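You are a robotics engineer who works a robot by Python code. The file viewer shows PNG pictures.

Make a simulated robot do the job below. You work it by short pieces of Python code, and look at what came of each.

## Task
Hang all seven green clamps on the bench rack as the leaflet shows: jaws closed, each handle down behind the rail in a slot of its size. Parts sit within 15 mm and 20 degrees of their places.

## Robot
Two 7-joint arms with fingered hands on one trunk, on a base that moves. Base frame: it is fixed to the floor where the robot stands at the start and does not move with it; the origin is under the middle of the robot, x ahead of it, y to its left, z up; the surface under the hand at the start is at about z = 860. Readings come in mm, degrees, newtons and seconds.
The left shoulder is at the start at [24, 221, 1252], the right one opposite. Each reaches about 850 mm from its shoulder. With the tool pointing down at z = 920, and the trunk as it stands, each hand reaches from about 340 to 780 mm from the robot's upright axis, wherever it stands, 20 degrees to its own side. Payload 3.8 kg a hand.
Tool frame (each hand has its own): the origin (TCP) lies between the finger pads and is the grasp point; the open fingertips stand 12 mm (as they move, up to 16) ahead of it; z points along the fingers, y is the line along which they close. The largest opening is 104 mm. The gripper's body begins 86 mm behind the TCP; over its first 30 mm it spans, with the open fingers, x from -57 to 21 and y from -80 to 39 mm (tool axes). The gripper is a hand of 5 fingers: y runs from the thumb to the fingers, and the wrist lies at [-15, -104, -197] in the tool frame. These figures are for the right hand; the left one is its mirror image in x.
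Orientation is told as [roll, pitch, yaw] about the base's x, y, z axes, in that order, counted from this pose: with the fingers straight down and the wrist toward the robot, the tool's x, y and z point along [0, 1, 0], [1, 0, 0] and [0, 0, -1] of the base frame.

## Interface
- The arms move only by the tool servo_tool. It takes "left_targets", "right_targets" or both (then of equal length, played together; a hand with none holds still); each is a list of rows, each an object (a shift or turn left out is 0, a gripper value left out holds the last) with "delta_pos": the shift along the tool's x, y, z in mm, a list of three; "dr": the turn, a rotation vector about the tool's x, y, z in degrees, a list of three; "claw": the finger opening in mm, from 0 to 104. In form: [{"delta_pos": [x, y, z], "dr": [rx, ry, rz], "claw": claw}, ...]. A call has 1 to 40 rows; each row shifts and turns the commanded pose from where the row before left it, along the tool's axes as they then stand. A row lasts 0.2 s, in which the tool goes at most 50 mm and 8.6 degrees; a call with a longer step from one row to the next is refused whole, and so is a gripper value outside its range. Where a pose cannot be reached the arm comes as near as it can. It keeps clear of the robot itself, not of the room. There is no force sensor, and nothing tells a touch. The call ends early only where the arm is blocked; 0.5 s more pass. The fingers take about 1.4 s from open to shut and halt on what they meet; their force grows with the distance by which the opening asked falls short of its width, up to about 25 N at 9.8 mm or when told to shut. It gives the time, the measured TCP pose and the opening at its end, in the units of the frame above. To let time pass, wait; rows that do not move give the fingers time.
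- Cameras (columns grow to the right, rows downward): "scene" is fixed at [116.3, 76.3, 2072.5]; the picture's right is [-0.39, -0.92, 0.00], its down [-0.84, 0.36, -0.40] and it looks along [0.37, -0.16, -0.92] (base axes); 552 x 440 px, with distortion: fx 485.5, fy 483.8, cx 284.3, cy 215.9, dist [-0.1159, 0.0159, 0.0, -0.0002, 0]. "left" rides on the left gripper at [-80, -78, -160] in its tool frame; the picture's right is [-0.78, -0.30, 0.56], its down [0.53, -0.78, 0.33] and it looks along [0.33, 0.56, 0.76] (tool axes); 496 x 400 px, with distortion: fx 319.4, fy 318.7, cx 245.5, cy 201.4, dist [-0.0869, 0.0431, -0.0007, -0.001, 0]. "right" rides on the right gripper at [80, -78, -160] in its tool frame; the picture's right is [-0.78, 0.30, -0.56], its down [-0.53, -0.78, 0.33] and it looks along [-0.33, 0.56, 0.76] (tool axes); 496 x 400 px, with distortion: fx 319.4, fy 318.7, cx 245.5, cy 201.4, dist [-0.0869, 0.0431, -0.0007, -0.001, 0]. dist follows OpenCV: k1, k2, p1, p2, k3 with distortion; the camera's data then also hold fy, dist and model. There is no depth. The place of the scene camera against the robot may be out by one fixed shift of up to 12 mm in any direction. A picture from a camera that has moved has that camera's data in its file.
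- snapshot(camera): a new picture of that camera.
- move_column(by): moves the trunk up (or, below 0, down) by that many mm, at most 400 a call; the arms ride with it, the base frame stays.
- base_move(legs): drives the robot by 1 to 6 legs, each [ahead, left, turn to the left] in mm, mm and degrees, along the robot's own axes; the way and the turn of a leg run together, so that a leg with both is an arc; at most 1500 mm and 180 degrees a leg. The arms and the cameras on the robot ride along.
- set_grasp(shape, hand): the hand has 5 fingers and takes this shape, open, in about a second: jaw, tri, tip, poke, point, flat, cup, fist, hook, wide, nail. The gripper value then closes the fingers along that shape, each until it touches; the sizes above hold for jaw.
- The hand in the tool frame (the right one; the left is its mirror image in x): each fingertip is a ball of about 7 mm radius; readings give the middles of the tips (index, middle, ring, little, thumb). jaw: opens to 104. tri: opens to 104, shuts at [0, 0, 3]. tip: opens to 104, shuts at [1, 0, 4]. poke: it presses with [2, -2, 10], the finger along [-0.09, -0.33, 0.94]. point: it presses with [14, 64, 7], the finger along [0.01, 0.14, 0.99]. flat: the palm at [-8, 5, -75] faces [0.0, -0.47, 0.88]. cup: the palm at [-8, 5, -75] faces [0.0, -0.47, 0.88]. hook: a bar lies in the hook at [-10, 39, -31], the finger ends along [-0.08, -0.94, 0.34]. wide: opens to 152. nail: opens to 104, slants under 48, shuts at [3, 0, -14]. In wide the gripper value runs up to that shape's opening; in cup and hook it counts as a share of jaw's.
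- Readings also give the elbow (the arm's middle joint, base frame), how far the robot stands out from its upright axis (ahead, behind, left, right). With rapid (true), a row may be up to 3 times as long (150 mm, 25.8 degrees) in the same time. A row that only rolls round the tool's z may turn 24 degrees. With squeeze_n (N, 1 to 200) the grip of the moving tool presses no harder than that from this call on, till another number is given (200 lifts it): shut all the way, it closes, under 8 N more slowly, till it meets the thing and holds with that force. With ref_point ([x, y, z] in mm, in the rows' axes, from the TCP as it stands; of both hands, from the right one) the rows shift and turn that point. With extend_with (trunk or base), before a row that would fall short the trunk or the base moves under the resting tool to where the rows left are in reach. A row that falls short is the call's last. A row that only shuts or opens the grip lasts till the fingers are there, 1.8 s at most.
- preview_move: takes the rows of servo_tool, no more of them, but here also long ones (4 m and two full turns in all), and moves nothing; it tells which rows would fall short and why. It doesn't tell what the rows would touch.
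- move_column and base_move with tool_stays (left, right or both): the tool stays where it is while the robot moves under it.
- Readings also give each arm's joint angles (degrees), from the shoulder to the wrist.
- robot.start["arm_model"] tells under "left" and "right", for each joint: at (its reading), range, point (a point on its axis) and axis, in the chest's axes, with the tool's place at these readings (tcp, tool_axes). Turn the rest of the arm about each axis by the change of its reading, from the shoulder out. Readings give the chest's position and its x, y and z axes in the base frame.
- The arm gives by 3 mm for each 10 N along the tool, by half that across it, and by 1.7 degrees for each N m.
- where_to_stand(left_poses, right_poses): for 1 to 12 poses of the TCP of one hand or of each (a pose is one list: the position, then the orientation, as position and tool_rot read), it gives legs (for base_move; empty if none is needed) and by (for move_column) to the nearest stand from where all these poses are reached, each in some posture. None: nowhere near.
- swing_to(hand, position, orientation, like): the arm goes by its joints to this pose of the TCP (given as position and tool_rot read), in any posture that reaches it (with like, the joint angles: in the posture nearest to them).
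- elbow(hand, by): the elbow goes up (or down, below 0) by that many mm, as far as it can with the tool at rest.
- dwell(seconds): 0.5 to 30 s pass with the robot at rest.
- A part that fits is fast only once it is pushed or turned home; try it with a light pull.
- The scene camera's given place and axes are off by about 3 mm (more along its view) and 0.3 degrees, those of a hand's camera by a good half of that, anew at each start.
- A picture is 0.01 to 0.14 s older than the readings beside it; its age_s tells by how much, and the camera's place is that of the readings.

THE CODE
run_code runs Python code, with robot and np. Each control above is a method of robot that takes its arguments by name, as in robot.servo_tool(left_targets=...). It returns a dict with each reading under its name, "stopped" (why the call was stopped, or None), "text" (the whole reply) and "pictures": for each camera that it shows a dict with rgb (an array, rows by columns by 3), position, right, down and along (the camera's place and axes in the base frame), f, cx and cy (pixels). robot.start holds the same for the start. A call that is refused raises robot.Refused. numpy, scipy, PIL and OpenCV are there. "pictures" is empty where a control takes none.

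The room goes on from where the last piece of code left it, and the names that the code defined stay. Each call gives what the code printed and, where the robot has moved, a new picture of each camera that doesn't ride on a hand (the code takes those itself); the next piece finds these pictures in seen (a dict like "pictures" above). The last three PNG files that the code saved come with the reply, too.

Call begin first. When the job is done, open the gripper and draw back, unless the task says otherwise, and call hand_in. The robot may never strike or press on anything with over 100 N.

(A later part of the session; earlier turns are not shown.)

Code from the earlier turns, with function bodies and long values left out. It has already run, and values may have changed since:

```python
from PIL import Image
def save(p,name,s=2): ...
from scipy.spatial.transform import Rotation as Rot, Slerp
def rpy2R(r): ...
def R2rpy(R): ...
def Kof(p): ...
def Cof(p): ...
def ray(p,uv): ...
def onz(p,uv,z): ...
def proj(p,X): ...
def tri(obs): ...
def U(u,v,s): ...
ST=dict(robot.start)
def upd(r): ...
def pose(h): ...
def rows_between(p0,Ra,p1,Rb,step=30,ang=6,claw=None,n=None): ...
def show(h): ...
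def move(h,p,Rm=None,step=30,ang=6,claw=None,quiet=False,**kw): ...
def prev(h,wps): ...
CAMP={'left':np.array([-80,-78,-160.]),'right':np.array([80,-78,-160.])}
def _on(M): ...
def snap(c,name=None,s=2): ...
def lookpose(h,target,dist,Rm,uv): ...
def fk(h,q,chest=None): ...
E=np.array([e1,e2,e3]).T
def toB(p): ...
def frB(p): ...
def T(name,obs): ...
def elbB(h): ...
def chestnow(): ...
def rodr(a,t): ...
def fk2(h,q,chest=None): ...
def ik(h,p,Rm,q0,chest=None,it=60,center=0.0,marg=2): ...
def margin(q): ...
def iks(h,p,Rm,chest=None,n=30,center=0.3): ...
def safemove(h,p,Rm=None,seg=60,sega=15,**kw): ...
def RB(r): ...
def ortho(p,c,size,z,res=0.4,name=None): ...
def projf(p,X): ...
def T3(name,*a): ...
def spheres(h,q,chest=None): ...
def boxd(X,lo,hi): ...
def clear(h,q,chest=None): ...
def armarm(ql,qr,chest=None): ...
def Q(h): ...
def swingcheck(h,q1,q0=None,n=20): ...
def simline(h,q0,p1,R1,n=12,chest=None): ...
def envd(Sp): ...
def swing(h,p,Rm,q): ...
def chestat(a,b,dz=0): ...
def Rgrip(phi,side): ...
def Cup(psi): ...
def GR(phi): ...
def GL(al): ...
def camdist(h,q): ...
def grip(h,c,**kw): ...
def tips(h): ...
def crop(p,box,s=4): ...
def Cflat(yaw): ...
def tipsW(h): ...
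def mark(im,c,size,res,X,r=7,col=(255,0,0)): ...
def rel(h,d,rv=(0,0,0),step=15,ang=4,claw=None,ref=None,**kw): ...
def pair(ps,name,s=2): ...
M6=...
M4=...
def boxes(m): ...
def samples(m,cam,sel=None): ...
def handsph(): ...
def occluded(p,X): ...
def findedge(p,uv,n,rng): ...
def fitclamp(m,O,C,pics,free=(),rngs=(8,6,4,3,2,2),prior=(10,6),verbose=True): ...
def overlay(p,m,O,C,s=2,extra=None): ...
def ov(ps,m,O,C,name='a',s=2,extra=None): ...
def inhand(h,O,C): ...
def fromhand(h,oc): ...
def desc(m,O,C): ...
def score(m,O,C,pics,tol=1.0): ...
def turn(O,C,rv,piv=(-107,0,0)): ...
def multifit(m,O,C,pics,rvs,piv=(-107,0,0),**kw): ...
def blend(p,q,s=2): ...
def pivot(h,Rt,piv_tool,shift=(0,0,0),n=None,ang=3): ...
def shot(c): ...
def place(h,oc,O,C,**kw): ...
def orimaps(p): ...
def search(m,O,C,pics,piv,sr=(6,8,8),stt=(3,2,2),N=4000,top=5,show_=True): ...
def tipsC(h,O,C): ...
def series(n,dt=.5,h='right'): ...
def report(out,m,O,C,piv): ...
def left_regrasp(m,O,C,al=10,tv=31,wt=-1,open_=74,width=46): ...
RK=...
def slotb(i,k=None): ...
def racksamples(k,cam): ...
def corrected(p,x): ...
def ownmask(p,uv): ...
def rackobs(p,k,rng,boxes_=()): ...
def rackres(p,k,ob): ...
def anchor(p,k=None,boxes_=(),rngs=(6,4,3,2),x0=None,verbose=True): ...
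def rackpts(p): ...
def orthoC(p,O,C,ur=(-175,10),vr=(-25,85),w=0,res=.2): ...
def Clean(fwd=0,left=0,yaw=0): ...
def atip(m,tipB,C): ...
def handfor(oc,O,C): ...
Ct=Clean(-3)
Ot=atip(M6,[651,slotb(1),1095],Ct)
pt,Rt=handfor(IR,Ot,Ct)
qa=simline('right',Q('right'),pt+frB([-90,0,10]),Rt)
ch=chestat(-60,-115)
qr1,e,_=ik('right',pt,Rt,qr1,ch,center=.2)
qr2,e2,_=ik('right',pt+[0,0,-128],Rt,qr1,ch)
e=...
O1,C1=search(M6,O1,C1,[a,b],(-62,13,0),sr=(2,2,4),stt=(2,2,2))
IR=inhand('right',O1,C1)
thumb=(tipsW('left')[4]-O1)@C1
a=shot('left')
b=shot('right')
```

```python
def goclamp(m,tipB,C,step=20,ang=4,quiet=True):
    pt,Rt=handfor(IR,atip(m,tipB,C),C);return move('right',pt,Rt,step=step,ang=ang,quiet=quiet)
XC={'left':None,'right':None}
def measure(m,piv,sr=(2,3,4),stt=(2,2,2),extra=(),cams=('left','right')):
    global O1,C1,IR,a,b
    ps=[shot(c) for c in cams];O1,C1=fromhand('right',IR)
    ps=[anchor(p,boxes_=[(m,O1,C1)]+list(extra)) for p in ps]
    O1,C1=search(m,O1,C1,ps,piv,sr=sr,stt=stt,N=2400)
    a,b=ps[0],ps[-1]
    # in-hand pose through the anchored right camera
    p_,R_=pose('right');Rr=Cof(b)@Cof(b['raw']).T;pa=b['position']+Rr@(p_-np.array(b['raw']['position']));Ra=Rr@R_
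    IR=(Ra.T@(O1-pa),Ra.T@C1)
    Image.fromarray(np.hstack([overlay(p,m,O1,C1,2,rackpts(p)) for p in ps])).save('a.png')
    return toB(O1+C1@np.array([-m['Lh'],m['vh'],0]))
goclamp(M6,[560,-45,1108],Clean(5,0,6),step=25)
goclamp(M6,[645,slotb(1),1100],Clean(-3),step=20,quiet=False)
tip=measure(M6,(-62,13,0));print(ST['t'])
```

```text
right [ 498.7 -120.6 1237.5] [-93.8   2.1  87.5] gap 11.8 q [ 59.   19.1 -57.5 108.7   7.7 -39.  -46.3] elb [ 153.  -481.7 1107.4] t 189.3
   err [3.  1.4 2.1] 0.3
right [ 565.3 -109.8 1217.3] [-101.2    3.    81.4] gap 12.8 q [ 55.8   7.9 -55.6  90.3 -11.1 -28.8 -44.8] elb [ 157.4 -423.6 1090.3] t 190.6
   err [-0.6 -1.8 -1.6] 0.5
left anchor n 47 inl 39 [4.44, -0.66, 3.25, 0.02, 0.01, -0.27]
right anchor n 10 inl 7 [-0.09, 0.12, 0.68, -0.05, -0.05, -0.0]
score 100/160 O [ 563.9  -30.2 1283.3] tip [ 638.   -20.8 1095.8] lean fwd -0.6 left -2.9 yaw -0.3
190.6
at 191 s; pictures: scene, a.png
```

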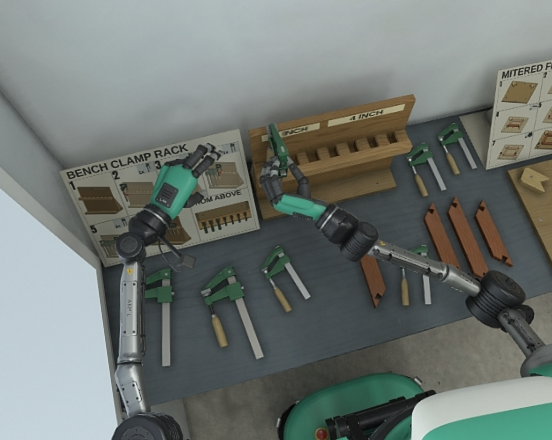

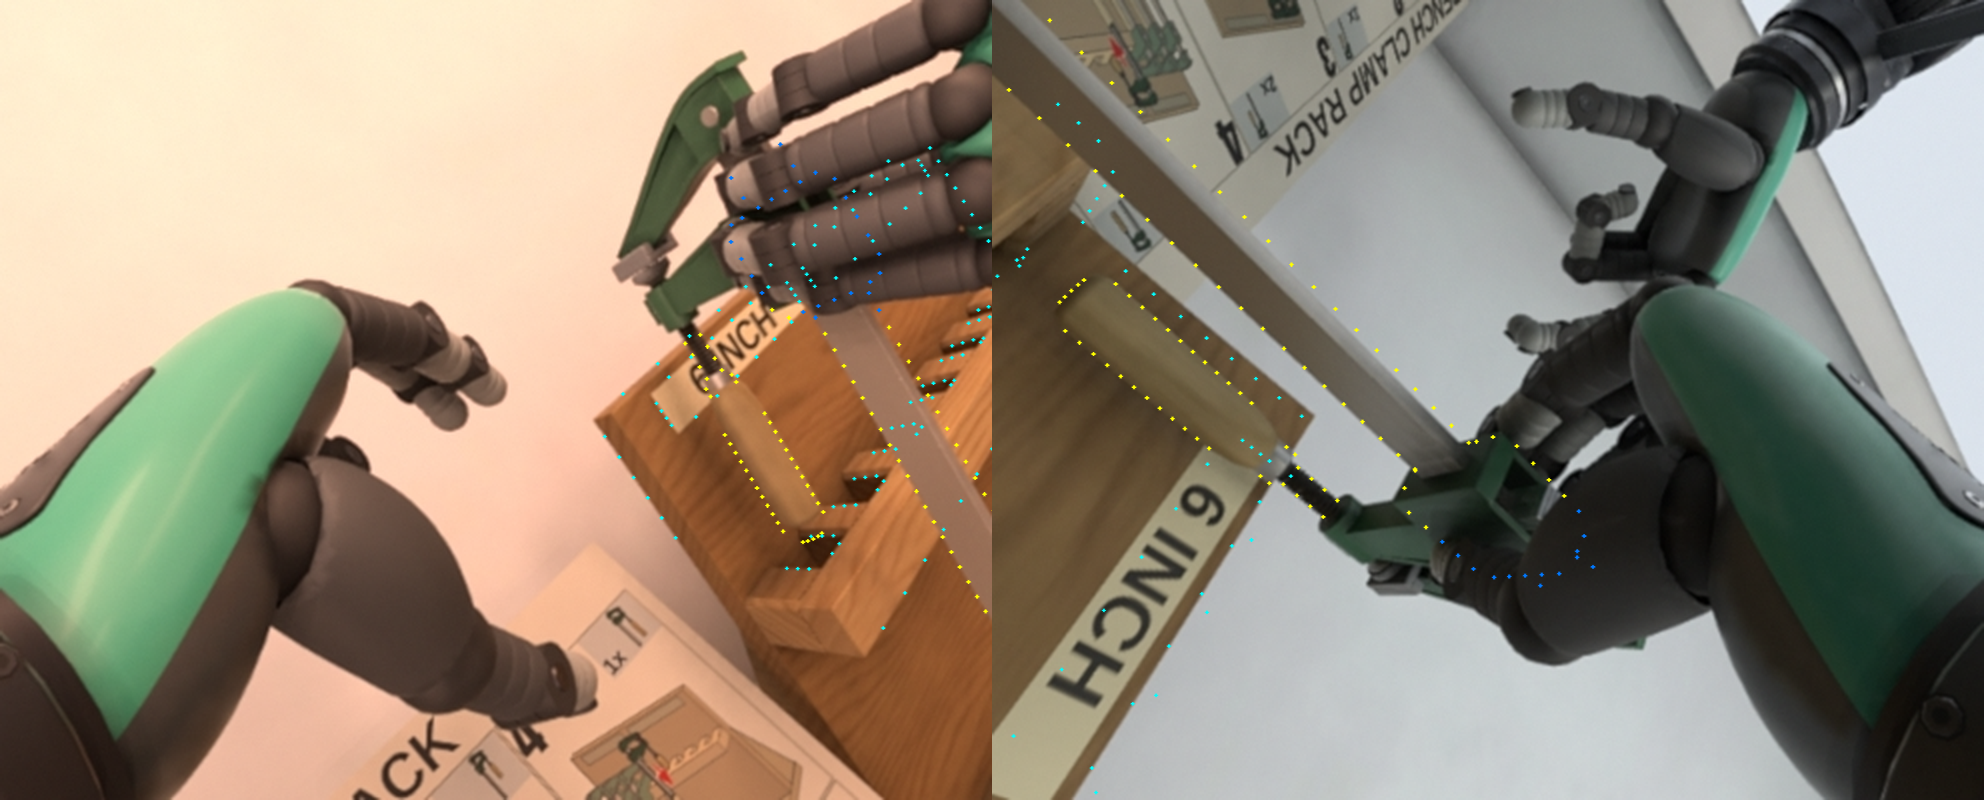

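```python
print(a['age_s'],b['age_s'])
def visrack(p,k,boxes_):
    Pn,Tn,ok=racksamples(k,toB(p['position']));X=Pn@E.T;uv=projf(p,X)
    H,W=p['rgb'].shape[:2];ok=ok&(uv[:,0]>5)&(uv[:,0]<W-6)&(uv[:,1]>5)&(uv[:,1]<H-6)&(((X-p['position'])@Cof(p))[:,2]>50)&~occluded(p,X)
    for m,O,C in boxes_:
        cam=(np.array(p['position'])-O)@C;Pc=(X-O)@C
        for lo,hi in(([-m['Lb'],-13,-6],[0,13,6]),([m['b0']-3,-24,-13],[3,m['vh']+14,13]),([-m['Lh']-2,m['vh']-12,-12],[m['b0'],m['vh']+12,12])):
            dv=cam-Pc+1e-9;t1=(np.array(lo)-Pc)/dv;t2=(np.array(hi)-Pc)/dv;tn=np.minimum(t1,t2).max(1);tf=np.maximum(t1,t2).min(1);ok&=~((tf>tn)&(tf>0)&(tn<1))
    return X[ok],Tn[ok]@E.T
def coarse(p,boxes_=(),sd=(5,5,5,.6,.6,.6),N=2400):
    p=corrected(p,np.zeros(6));X,Tn=visrack(p,RK,boxes_);om=orimaps(p);rng=np.random.default_rng(2);sd=np.array(sd,float);pos=np.array(p['position'])
    def ev(Xs,sig):
        Rs=Rot.from_rotvec(Xs[:,3:]@E.T,degrees=True).as_matrix();D=X[None]-pos-(Xs[:,:3]@E.T)[:,None]
        Y=np.einsum('nji,nkj->nki',Rs,D)+pos;uv=projf(p,Y.reshape(-1,3));t=projf(p,(Y+Tn[None]).reshape(-1,3))-uv
        k=np.round((np.arctan2(t[:,0],-t[:,1])%np.pi)/(np.pi/12)).astype(int)%12;H,W=om.shape[1:]
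        d=om[k,np.clip(np.round(uv[:,1]).astype(int),0,H-1),np.clip(np.round(uv[:,0]).astype(int),0,W-1)]
        return np.exp(-.5*(d/sig)**2).reshape(len(Xs),-1).sum(1)-.5*((Xs/sd)**2).sum(1)
    Xs=rng.normal(size=(N,6))*sd
    for sig,k in((4,.35),(3,.2),(2,.1),(1.5,.05),(1.2,0)):
        sc=ev(Xs,sig);i=np.argsort(-sc)[:40]
        if k:Xs=np.r_[Xs[i],np.repeat(Xs[i],N//60,0)+rng.normal(size=(40*(N//60),6))*sd*k]
    return Xs[i[0]]
SIG=np.array([4,4,4,.5,.5,.5])
_rs=racksamples
def racksamples(k,cam):
    Pn,Tn,W=_rs(k,cam);bL=k['bc']+k['half'];bR=k['bc']-k['half'];ex=[];et=[]
    for bb in np.linspace(bR+8,bL-8,24):
        ex+=[[k['ab'],bb,k['zB']] if cam[2]<k['zB'] else [k['ab']+k['tb'],bb,k['zB']],[k['arf'],bb,k['zb']]];et+=[[0,1,0]]*2
        lab=(k['l6R']+3<bb<k['l6L']-3) or (k['l4R']+3<bb<k['l4L']-3);ex+=[[k['ab'],bb if lab else -100,k[z]] for z in('lz0','lz1')];et+=[[0,1,0]]*2
    return np.r_[Pn,ex],np.r_[Tn,et],np.r_[W,np.ones(len(ex),bool)]
def anchor2(p,boxes_=()):
    return anchor(p,boxes_=boxes_,rngs=(3,2,2),x0=coarse(p,boxes_))
def measure(m,piv,sr=(2,3,4),stt=(3,3,3),extra=(),cams=('left','right'),ps=None):
    global O1,C1,IR,a,b
    ps=ps or [shot(c) for c in cams];O1,C1=fromhand('right',IR)
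    ps=[anchor2(p,boxes_=[(m,O1,C1)]+list(extra)) for p in ps]
    a,b=ps[0],ps[-1]
    p_,R_=pose('right');Rr=Cof(b)@Cof(b['raw']).T;pa=b['position']+Rr@(p_-np.array(b['raw']['position']));Ra=Rr@R_
    O1,C1=search(m,pa+Ra@IR[0],Ra@IR[1],ps,piv,sr=sr,stt=stt,N=2400)
    IR=(Ra.T@(O1-pa),Ra.T@C1);print('IR',IR[0],Rot.from_matrix(IR[1]@GR(0)).as_rotvec(degrees=True))
    Image.fromarray(np.hstack([overlay(p,m,O1,C1,2,visrack(p,RK,[(m,O1,C1)]+list(extra))[0]) for p in ps])).save('a.png')
    return toB(O1+C1@np.array([-m['Lh'],m['vh'],0]))
b_old=b;tip=measure(M6,(-62,13,0));print(ST['t']);show('right')
pair([blend(b_old,b)],'b')
```

```text
0.02 0.025
left anchor n 59 inl 54 [4.81, -0.08, 2.79, 0.01, -0.06, -0.39]
right anchor n 52 inl 49 [2.03, 2.75, 1.76, 0.25, -1.11, -1.1]
score 109/160 O [ 565.3  -31.  1288.8] tip [ 639.3  -23.2 1101.1] lean fwd -0.5 left -2.7 yaw -0.9
IR [-67.4  -5.    3.2] [-0.2 11.8  5.5]
190.6
right [ 565.3 -109.8 1217.3] [-101.2    3.    81.4] gap 12.8 q [ 55.8   7.9 -55.6  90.3 -11.1 -28.8 -44.8] elb [ 157.4 -423.6 1090.3] t 190.6
at 191 s; pictures: a.png, b.png
```

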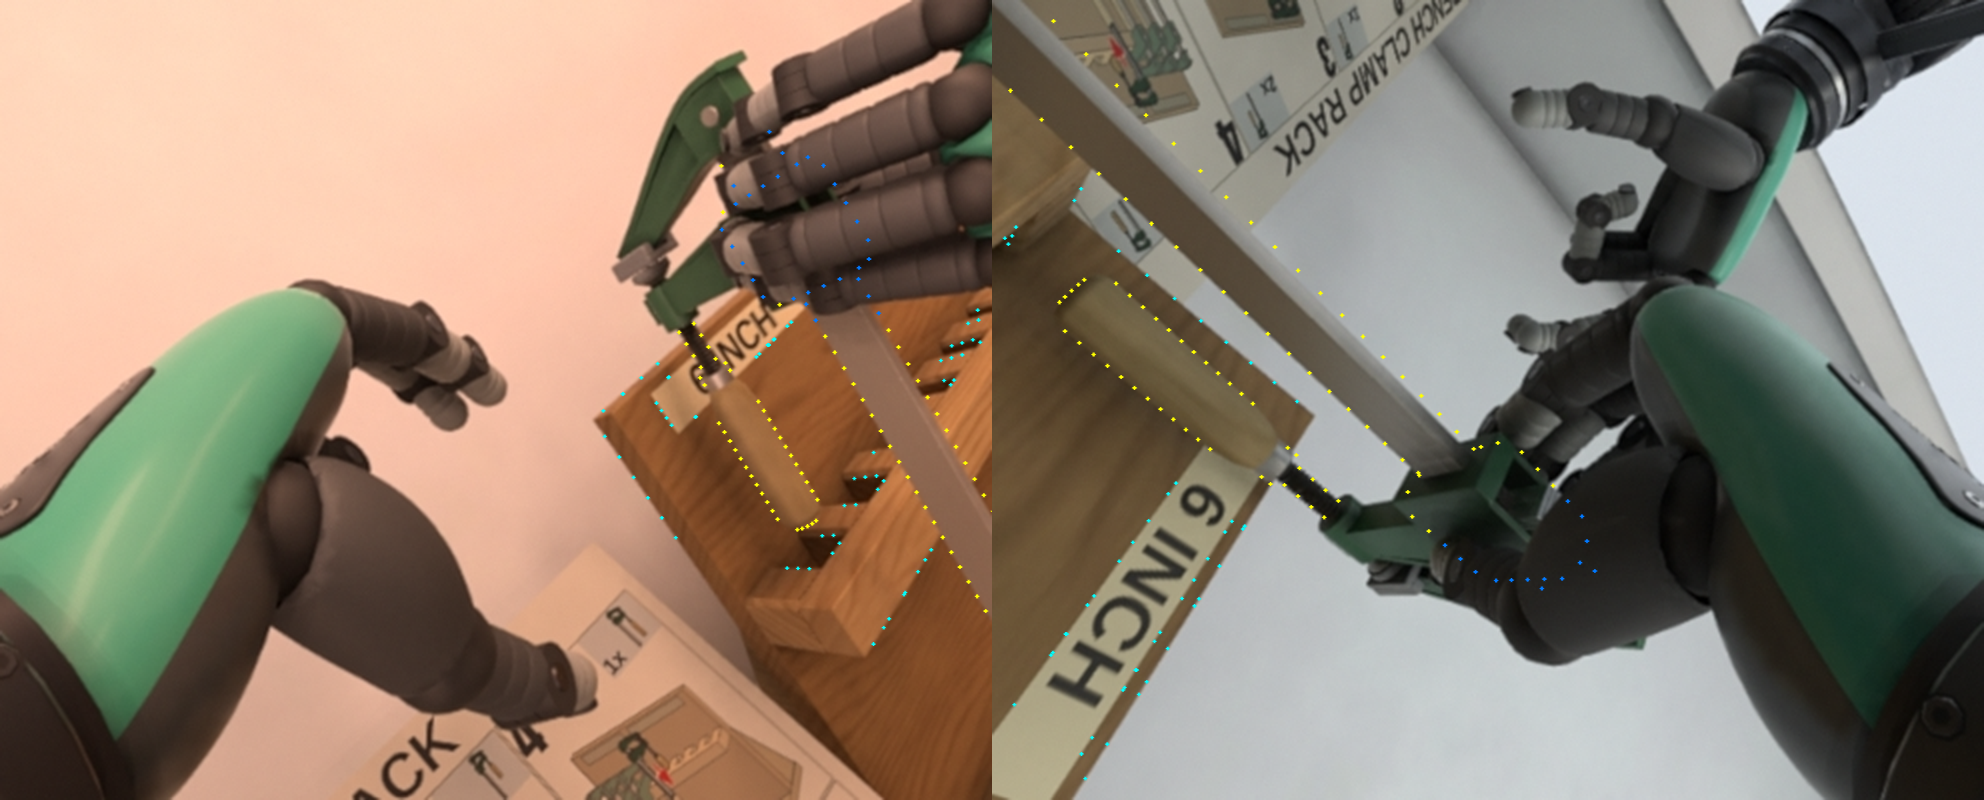

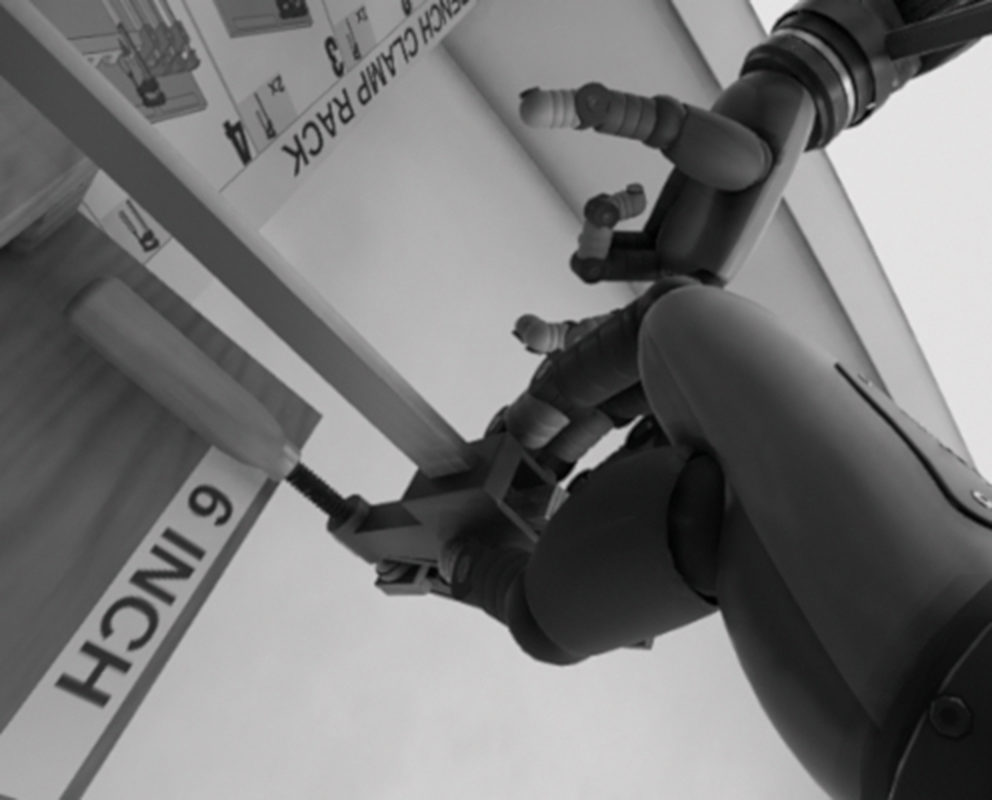

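```python
def correct(m,tipB,C,step=8,ang=2):
    tipW=O1+C1@np.array([-m['Lh'],m['vh'],0]);rv=toB(Rot.from_matrix(C@C1.T).as_rotvec(degrees=True))
    return rel('right',np.array(tipB)-toB(tipW),rv,ref=tipW,step=step,ang=ang)
correct(M6,[651.5,slotb(1),1090],Clean(-2.5))
tip=measure(M6,(-62,13,0));print(ST['t'])
```

```text
right B [ 582.8  -27.5 1204.6] [-103.4    5.9   82.1] gap 12.8 err [-0.6  1.7  0.6]
left anchor n 44 inl 39 [3.6, -0.8, 2.17, 0.06, -0.26, -0.18]
right anchor n 50 inl 50 [0.36, -3.35, 5.2, 0.02, -0.12, -0.16]
score 121/165 O [ 571.9  -28.7 1274.9] tip [ 651.3  -28.  1089.3] lean fwd -2.2 left -0.2 yaw 0.1
IR [-65.6  -4.1   4.2] [ 0.7 11.3  6. ]
191.5
at 191 s; pictures: scene, a.png
```

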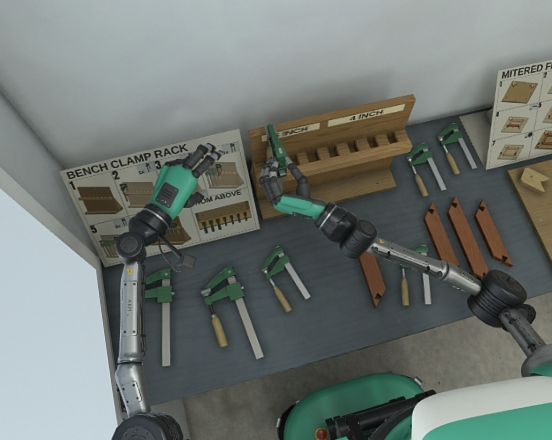

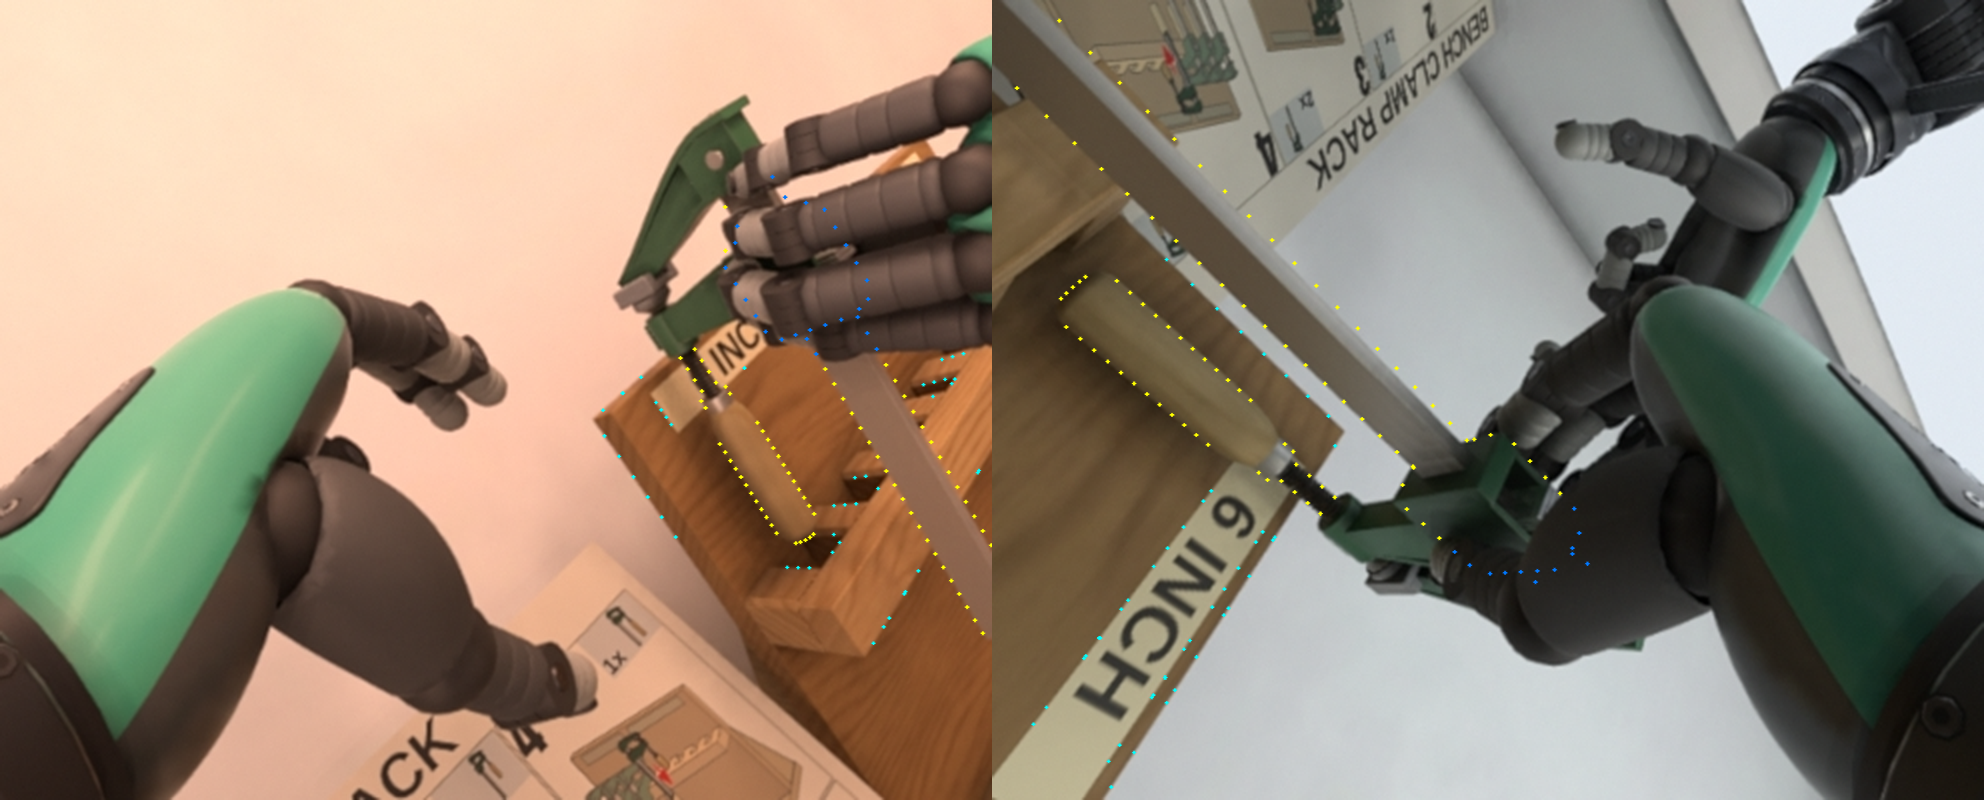

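```python
b_old=b
rel('right',[0.5,0,-20],step=4)
tip=measure(M6,(-62,13,0));print(ST['t'])
```

```text
right B [ 581.8  -27.3 1185.9] [-103.2    5.7   82.1] gap 12.8 err [-1.5  0.2  1.3]
left anchor n 42 inl 39 [3.03, -1.48, 2.21, 0.2, -0.38, -0.08]
right anchor n 49 inl 49 [3.6, 1.33, 1.0, 0.32, -0.98, -0.76]
score 106/152 O [ 570.5  -27.6 1252.5] tip [ 649.8  -28.7 1066.8] lean fwd -2.1 left 0.4 yaw 0.2
IR [-64.2  -5.3   1.6] [-0.1 12.   5.1]
193.3
at 193 s; pictures: scene, a.png
```

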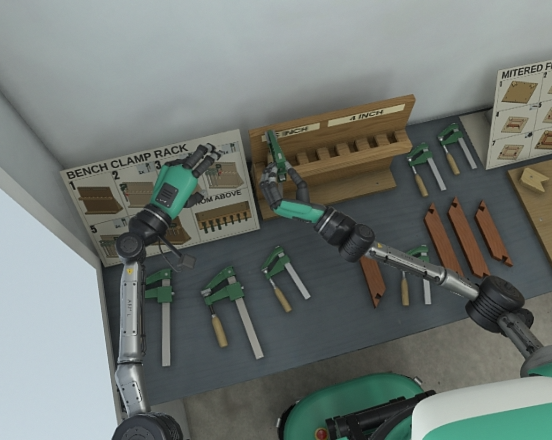

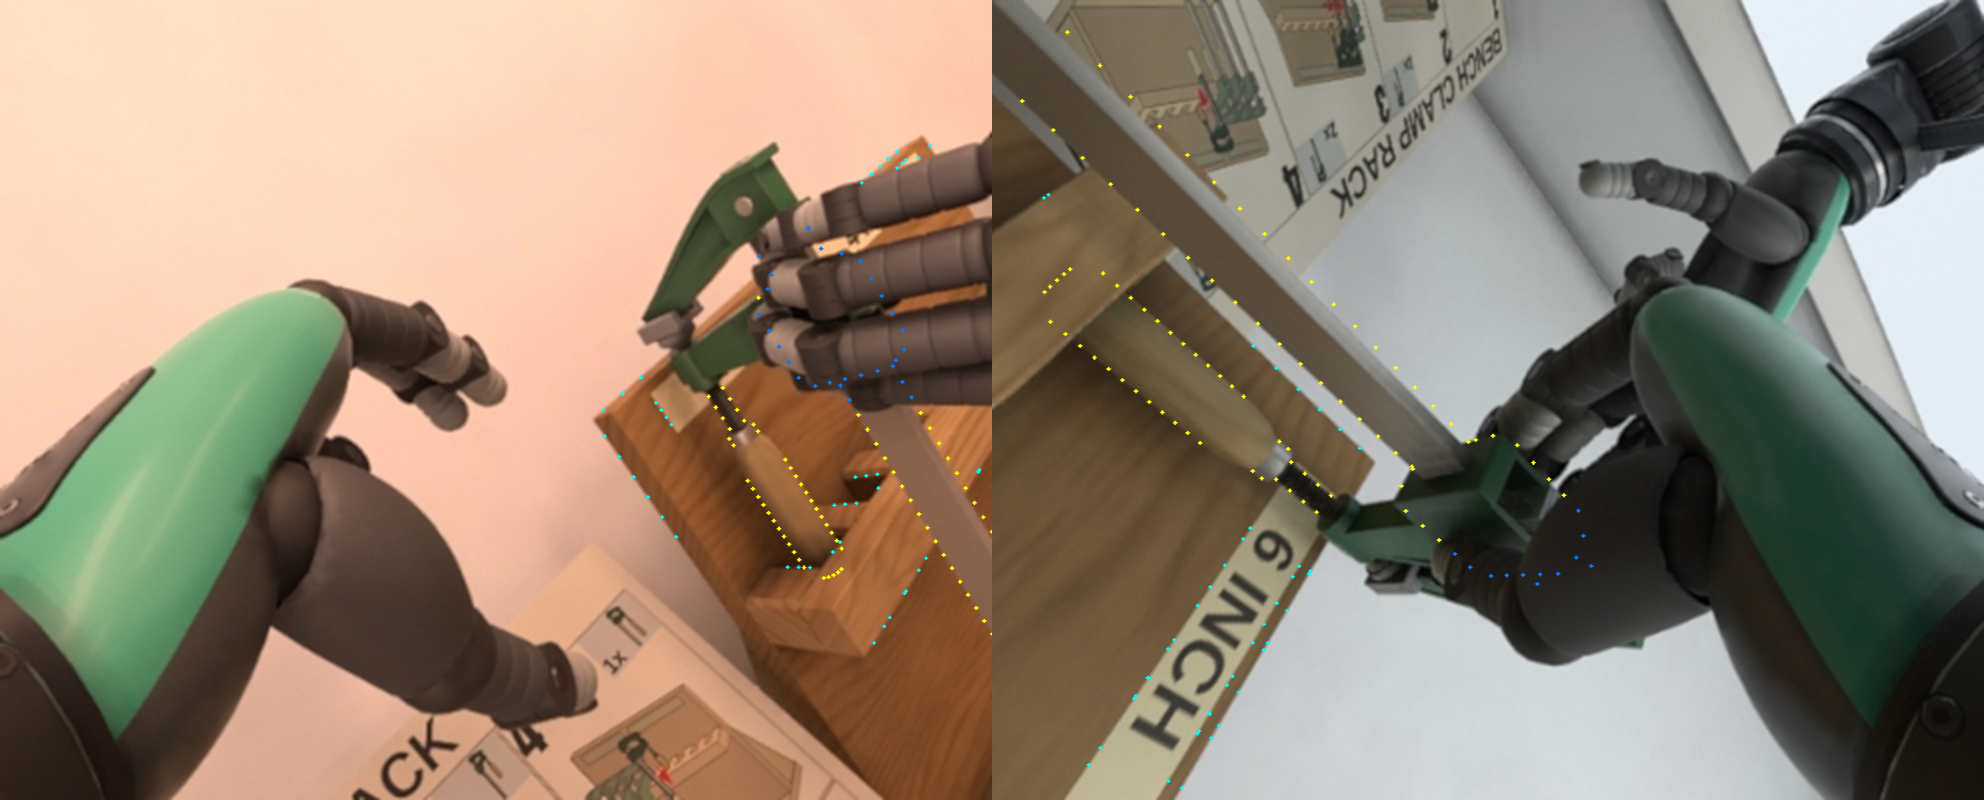

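```python
rel('right',[2.5,0.3,-45],step=8)
rel('right',[2.0,0.3,-44],step=8)
tip=measure(M6,(-62,13,0));print(ST['t'])
```

```text
right B [ 584.6  -28.5 1139.3] [-103.3    5.8   82.2] gap 12.7 err [ 0.4 -1.5 -1.6]
right B [ 586.5  -28.2 1094.9] [-103.3    5.8   82.2] gap 12.7 err [-0.1 -0.  -0.4]
left anchor n 149 inl 145 [5.03, -1.07, 4.08, 0.15, 0.15, -0.25]
right anchor n 33 inl 33 [1.21, 0.0, 5.99, -0.07, 0.1, -0.0]
score 74/128 O [ 576.3  -26.1 1166.2] tip [649.1 -32.6 978. ] lean fwd -0.2 left 2.6 yaw 1.8
IR [-66.4  -4.7   3.6] [-1.1 13.   3.4]
196.4
at 196 s; pictures: scene, a.png
```

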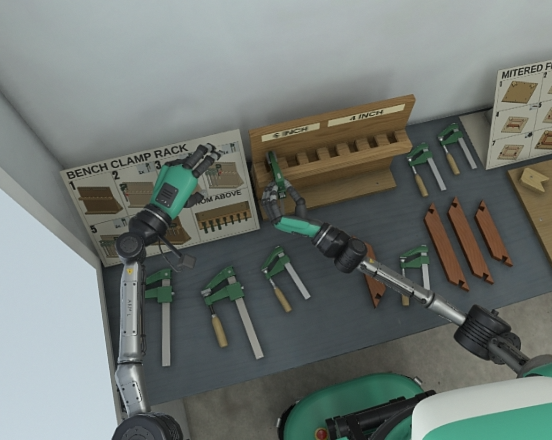

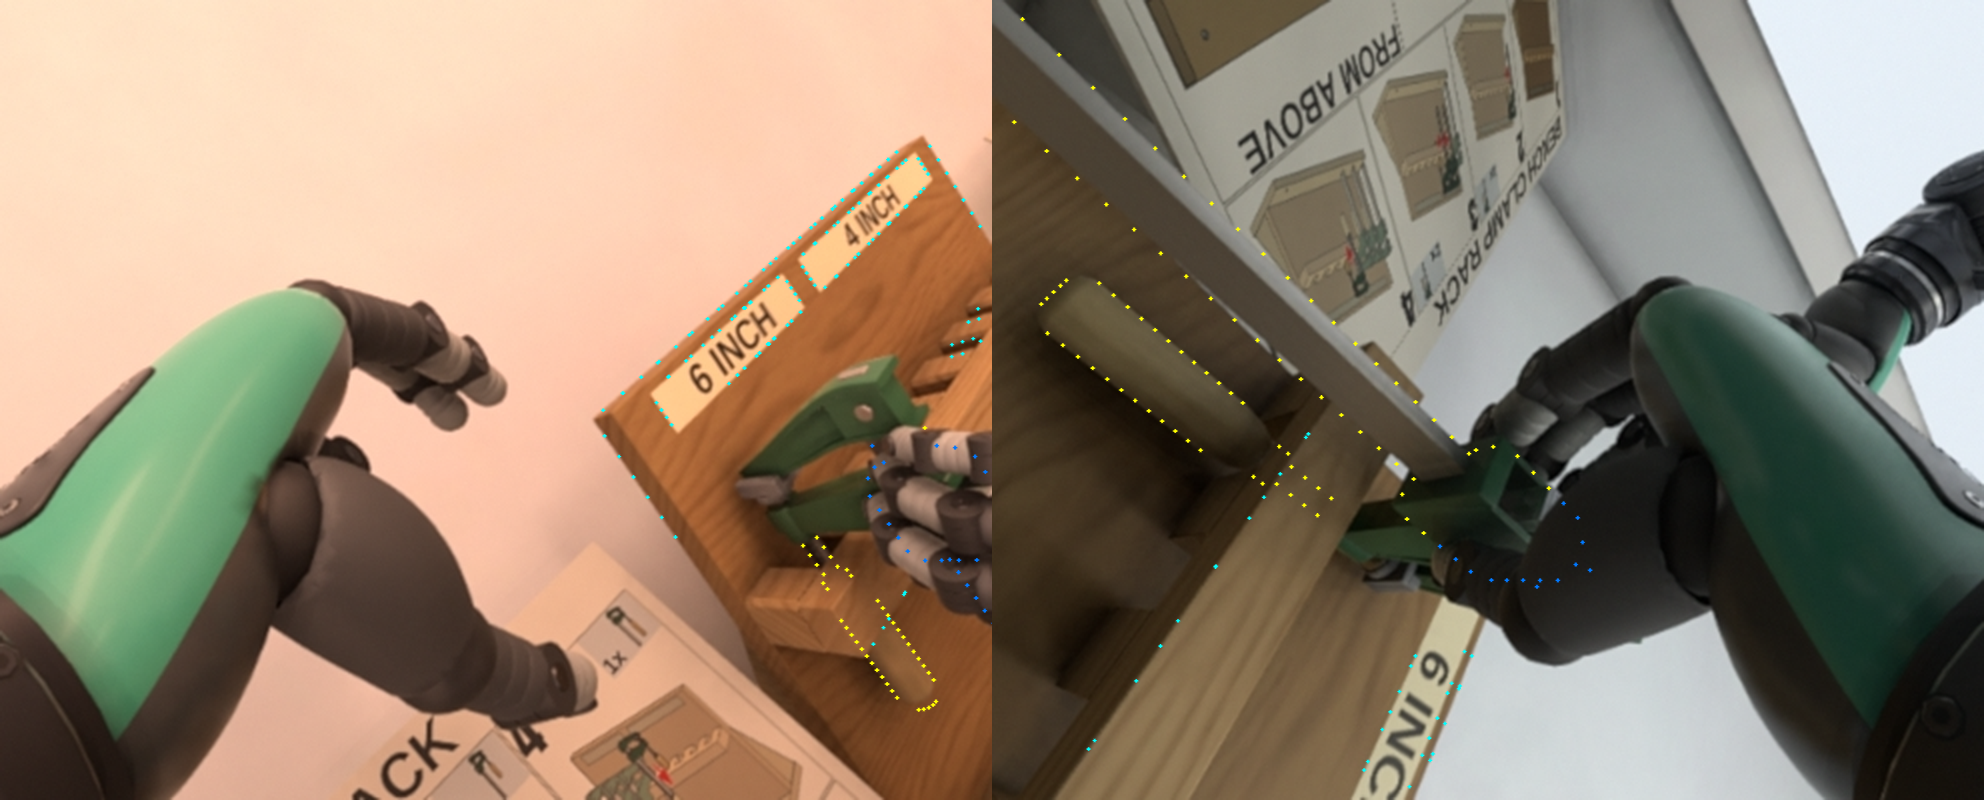

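```python
piv=O1+C1@np.array([-73,42,0])
rel('right',[2,0,-8],[1.5,-3,0],ref=piv,step=3)
rel('right',[0,0,-5.5],step=2)
tip=measure(M6,(-62,13,0));tips('right')
```

```text
right B [ 588.9  -28.4 1085.6] [-106.4    4.2   81.6] gap 12.6 err [ 0.4 -0.2  0.4]
right B [ 587.4  -28.1 1080. ] [-106.5    4.2   81.6] gap 12.6 err [-1.5  0.3 -0.1]
left anchor n 149 inl 143 [4.61, -0.96, 4.08, 0.14, 0.14, -0.21]
right anchor n 31 inl 31 [0.71, -0.0, 6.26, -0.14, 0.17, -0.0]
score 77/129 O [ 571.6  -28.  1151. ] tip [655.5 -28.9 967.4] lean fwd -3.6 left 0.8 yaw 1.3
IR [-67.3  -5.1   2.1] [-0.9 12.7  3.7]
right jaw 12.6 [[4.6, 13.7, 4.1], [-9.6, 13.7, 3.9], [-26.7, 7.0, -0.5], [-43.3, 9.8, -11.6], [-0.7, -14.3, 1.7]]
at 199 s; pictures: scene, a.png
```

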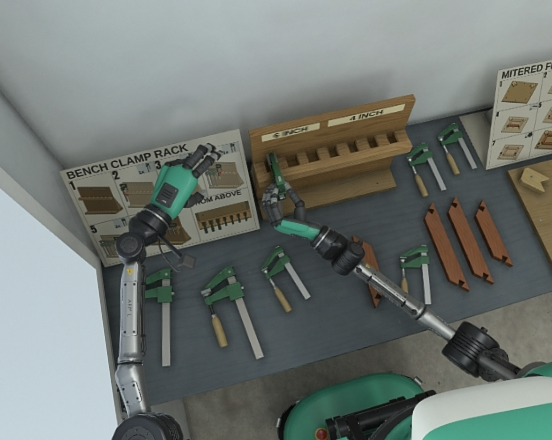

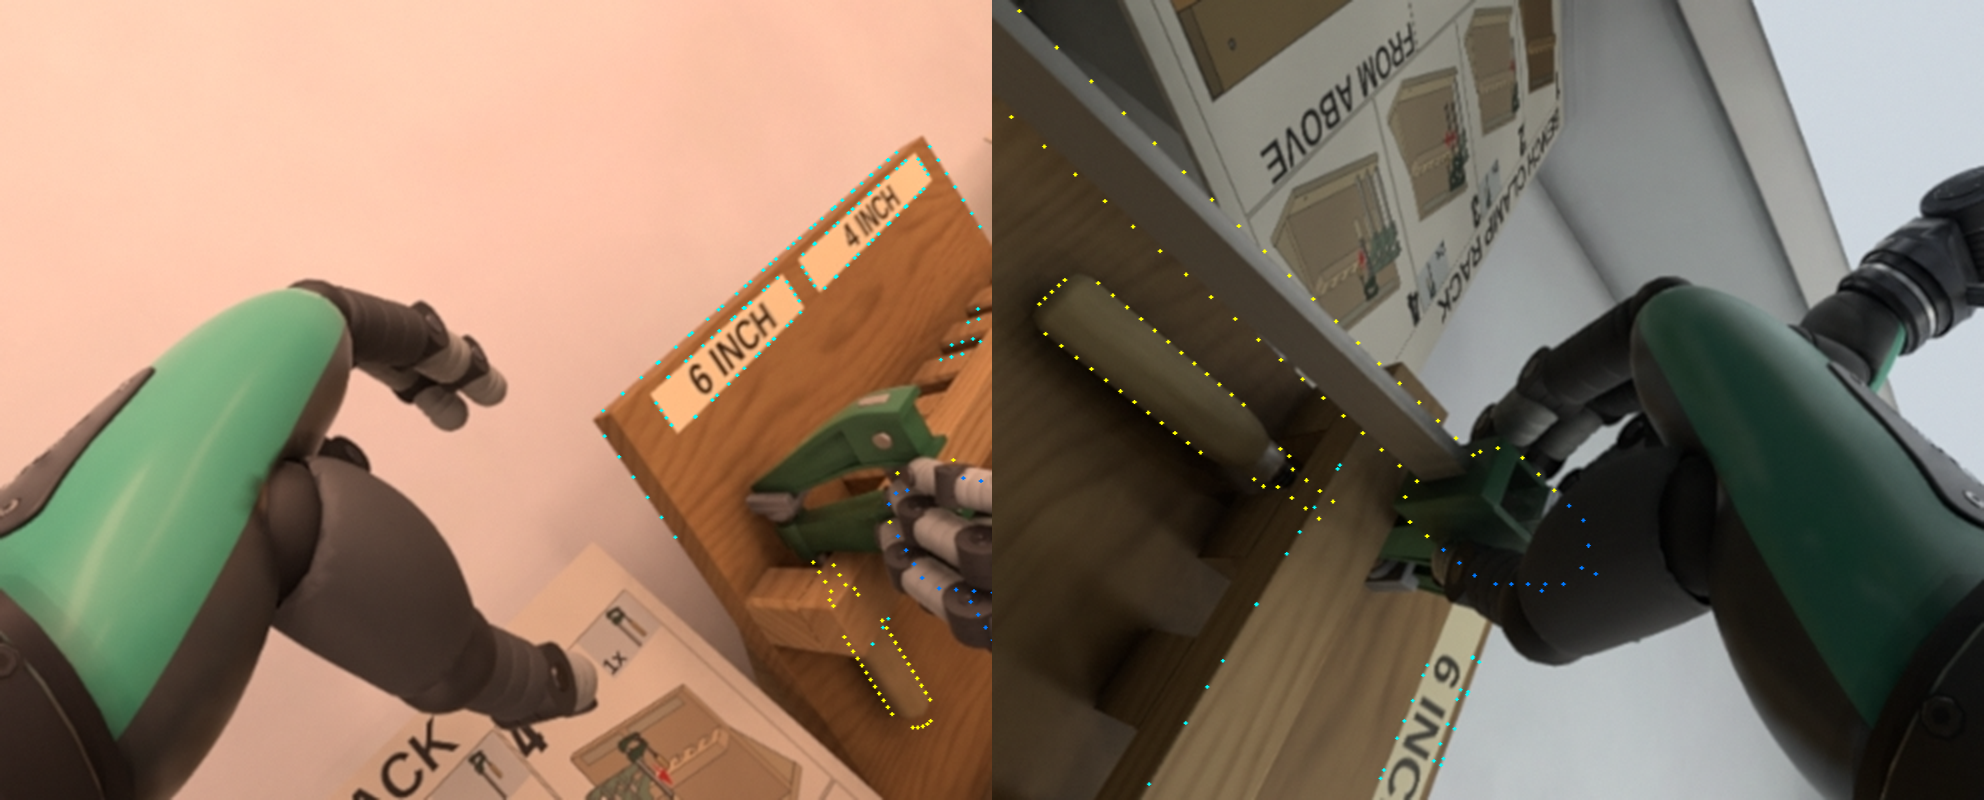

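```python
rel('right',[0,0,-1])
upd(robot.servo_tool(right_targets=[{'claw':c} for c in(10,14,18,22,26,30,30,30)]));tips('right')
upd(robot.dwell(seconds=1))
tip=measure(M6,(-73,42,0),sr=(4,4,4));print(((tipsW('right')-O1)@C1))
```

```text
right B [ 587.2  -27.9 1079.5] [-106.6    4.1   81.7] gap 12.6 err [-0.2  0.2  0.5]
right jaw 27.4 [[5.0, 20.5, 4.4], [-10.0, 22.0, 3.9], [-26.8, 23.1, 0.3], [-42.3, 24.3, -12.7], [-0.3, -23.0, 3.0]]
left anchor n 149 inl 143 [5.54, -1.19, 3.23, 0.2, 0.07, -0.16]
right anchor n 32 inl 31 [-0.15, -0.0, 5.59, -0.09, 0.06, 0.02]
score 76/134 O [ 575.6  -27.1 1146.2] tip [656.6 -30.  961.3] lean fwd -2.7 left 0.4 yaw -1.2
IR [-63.5  -3.    5.6] [ 1.6 13.9  3.7]
[[-73.5  14.7  19.1]
 [-59.2  10.6  21.5]
 [-43.9   3.   23.4]
 [-32.1 -13.4  25.1]
 [-65.9  13.  -24. ]]
at 203 s; pictures: scene, a.png
```

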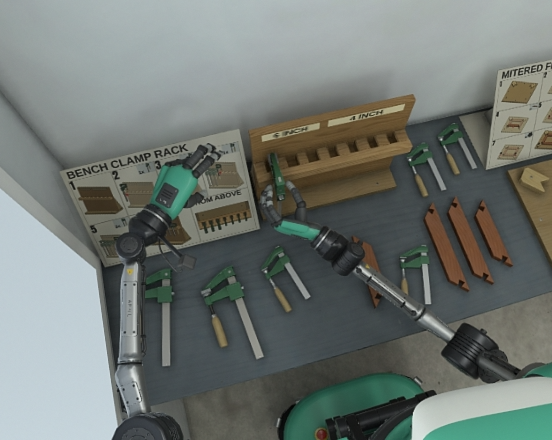

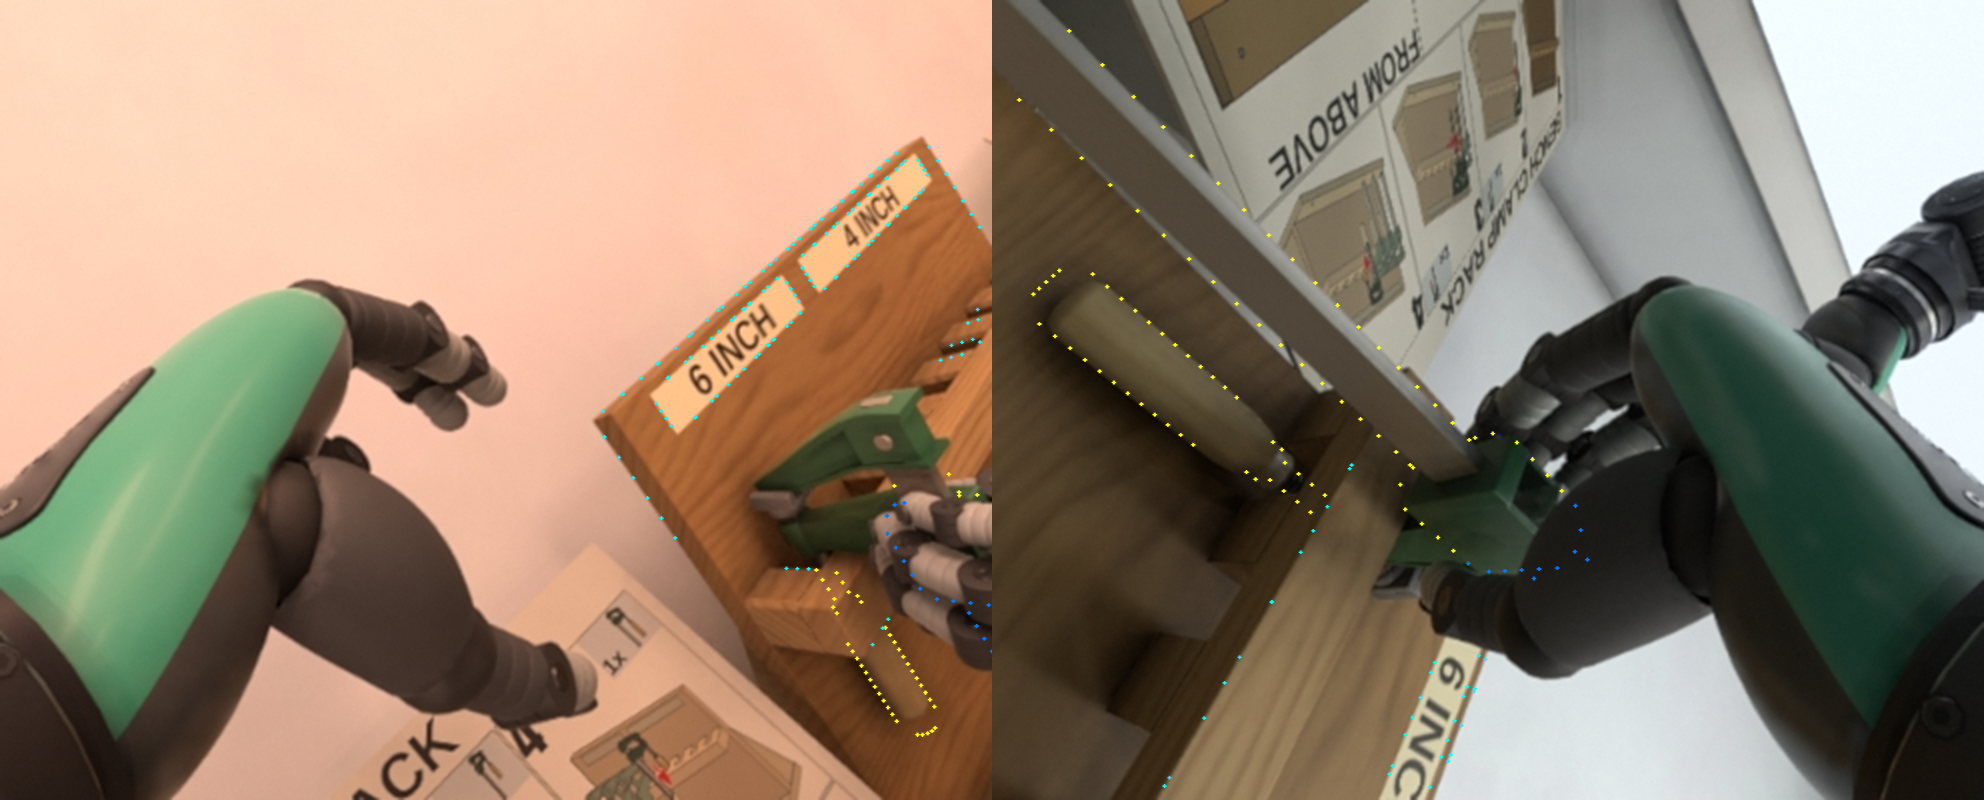

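```python
rel('right',[-45,0,0],step=10);rel('right',[-70,-20,30],step=25)
def measure_static(m,O,C,cams=('left','right'),extra=(),sr=(4,3,3),stt=(3,3,3)):
    ps=[anchor2(shot(c),boxes_=[(m,O,C)]+list(extra)) for c in cams]
    O,C=search(m,O,C,ps,(m['b0']+12,m['vh']-32,0),sr=sr,stt=stt,N=2400)
    Image.fromarray(np.hstack([overlay(p,m,O,C,2) for p in ps])).save('a.png');return O,C
HC=[(M6,*measure_static(M6,O1+[0,0,4],C1))]
HUNG=[([548,-40,905],[668,-16,1157])]
```

```text
right B [ 543.8  -29.8 1076.3] [-106.6    4.2   81.7] gap 27.4 err [ 0.4 -0.8 -2. ]
right B [ 473.9  -47.8 1108. ] [-106.6    4.2   81.7] gap 27.4 err [0.  2.  1.7]
left anchor n 153 inl 148 [5.32, -1.43, 3.39, 0.22, 0.1, -0.13]
right anchor n 65 inl 65 [4.52, -1.68, 5.86, -0.11, -0.42, -0.12]
score 92/138 O [ 578.5  -27.6 1150.6] tip [658.4 -32.  965.2] lean fwd -2.3 left 0.8 yaw -1.6
at 206 s; pictures: scene, a.png
```

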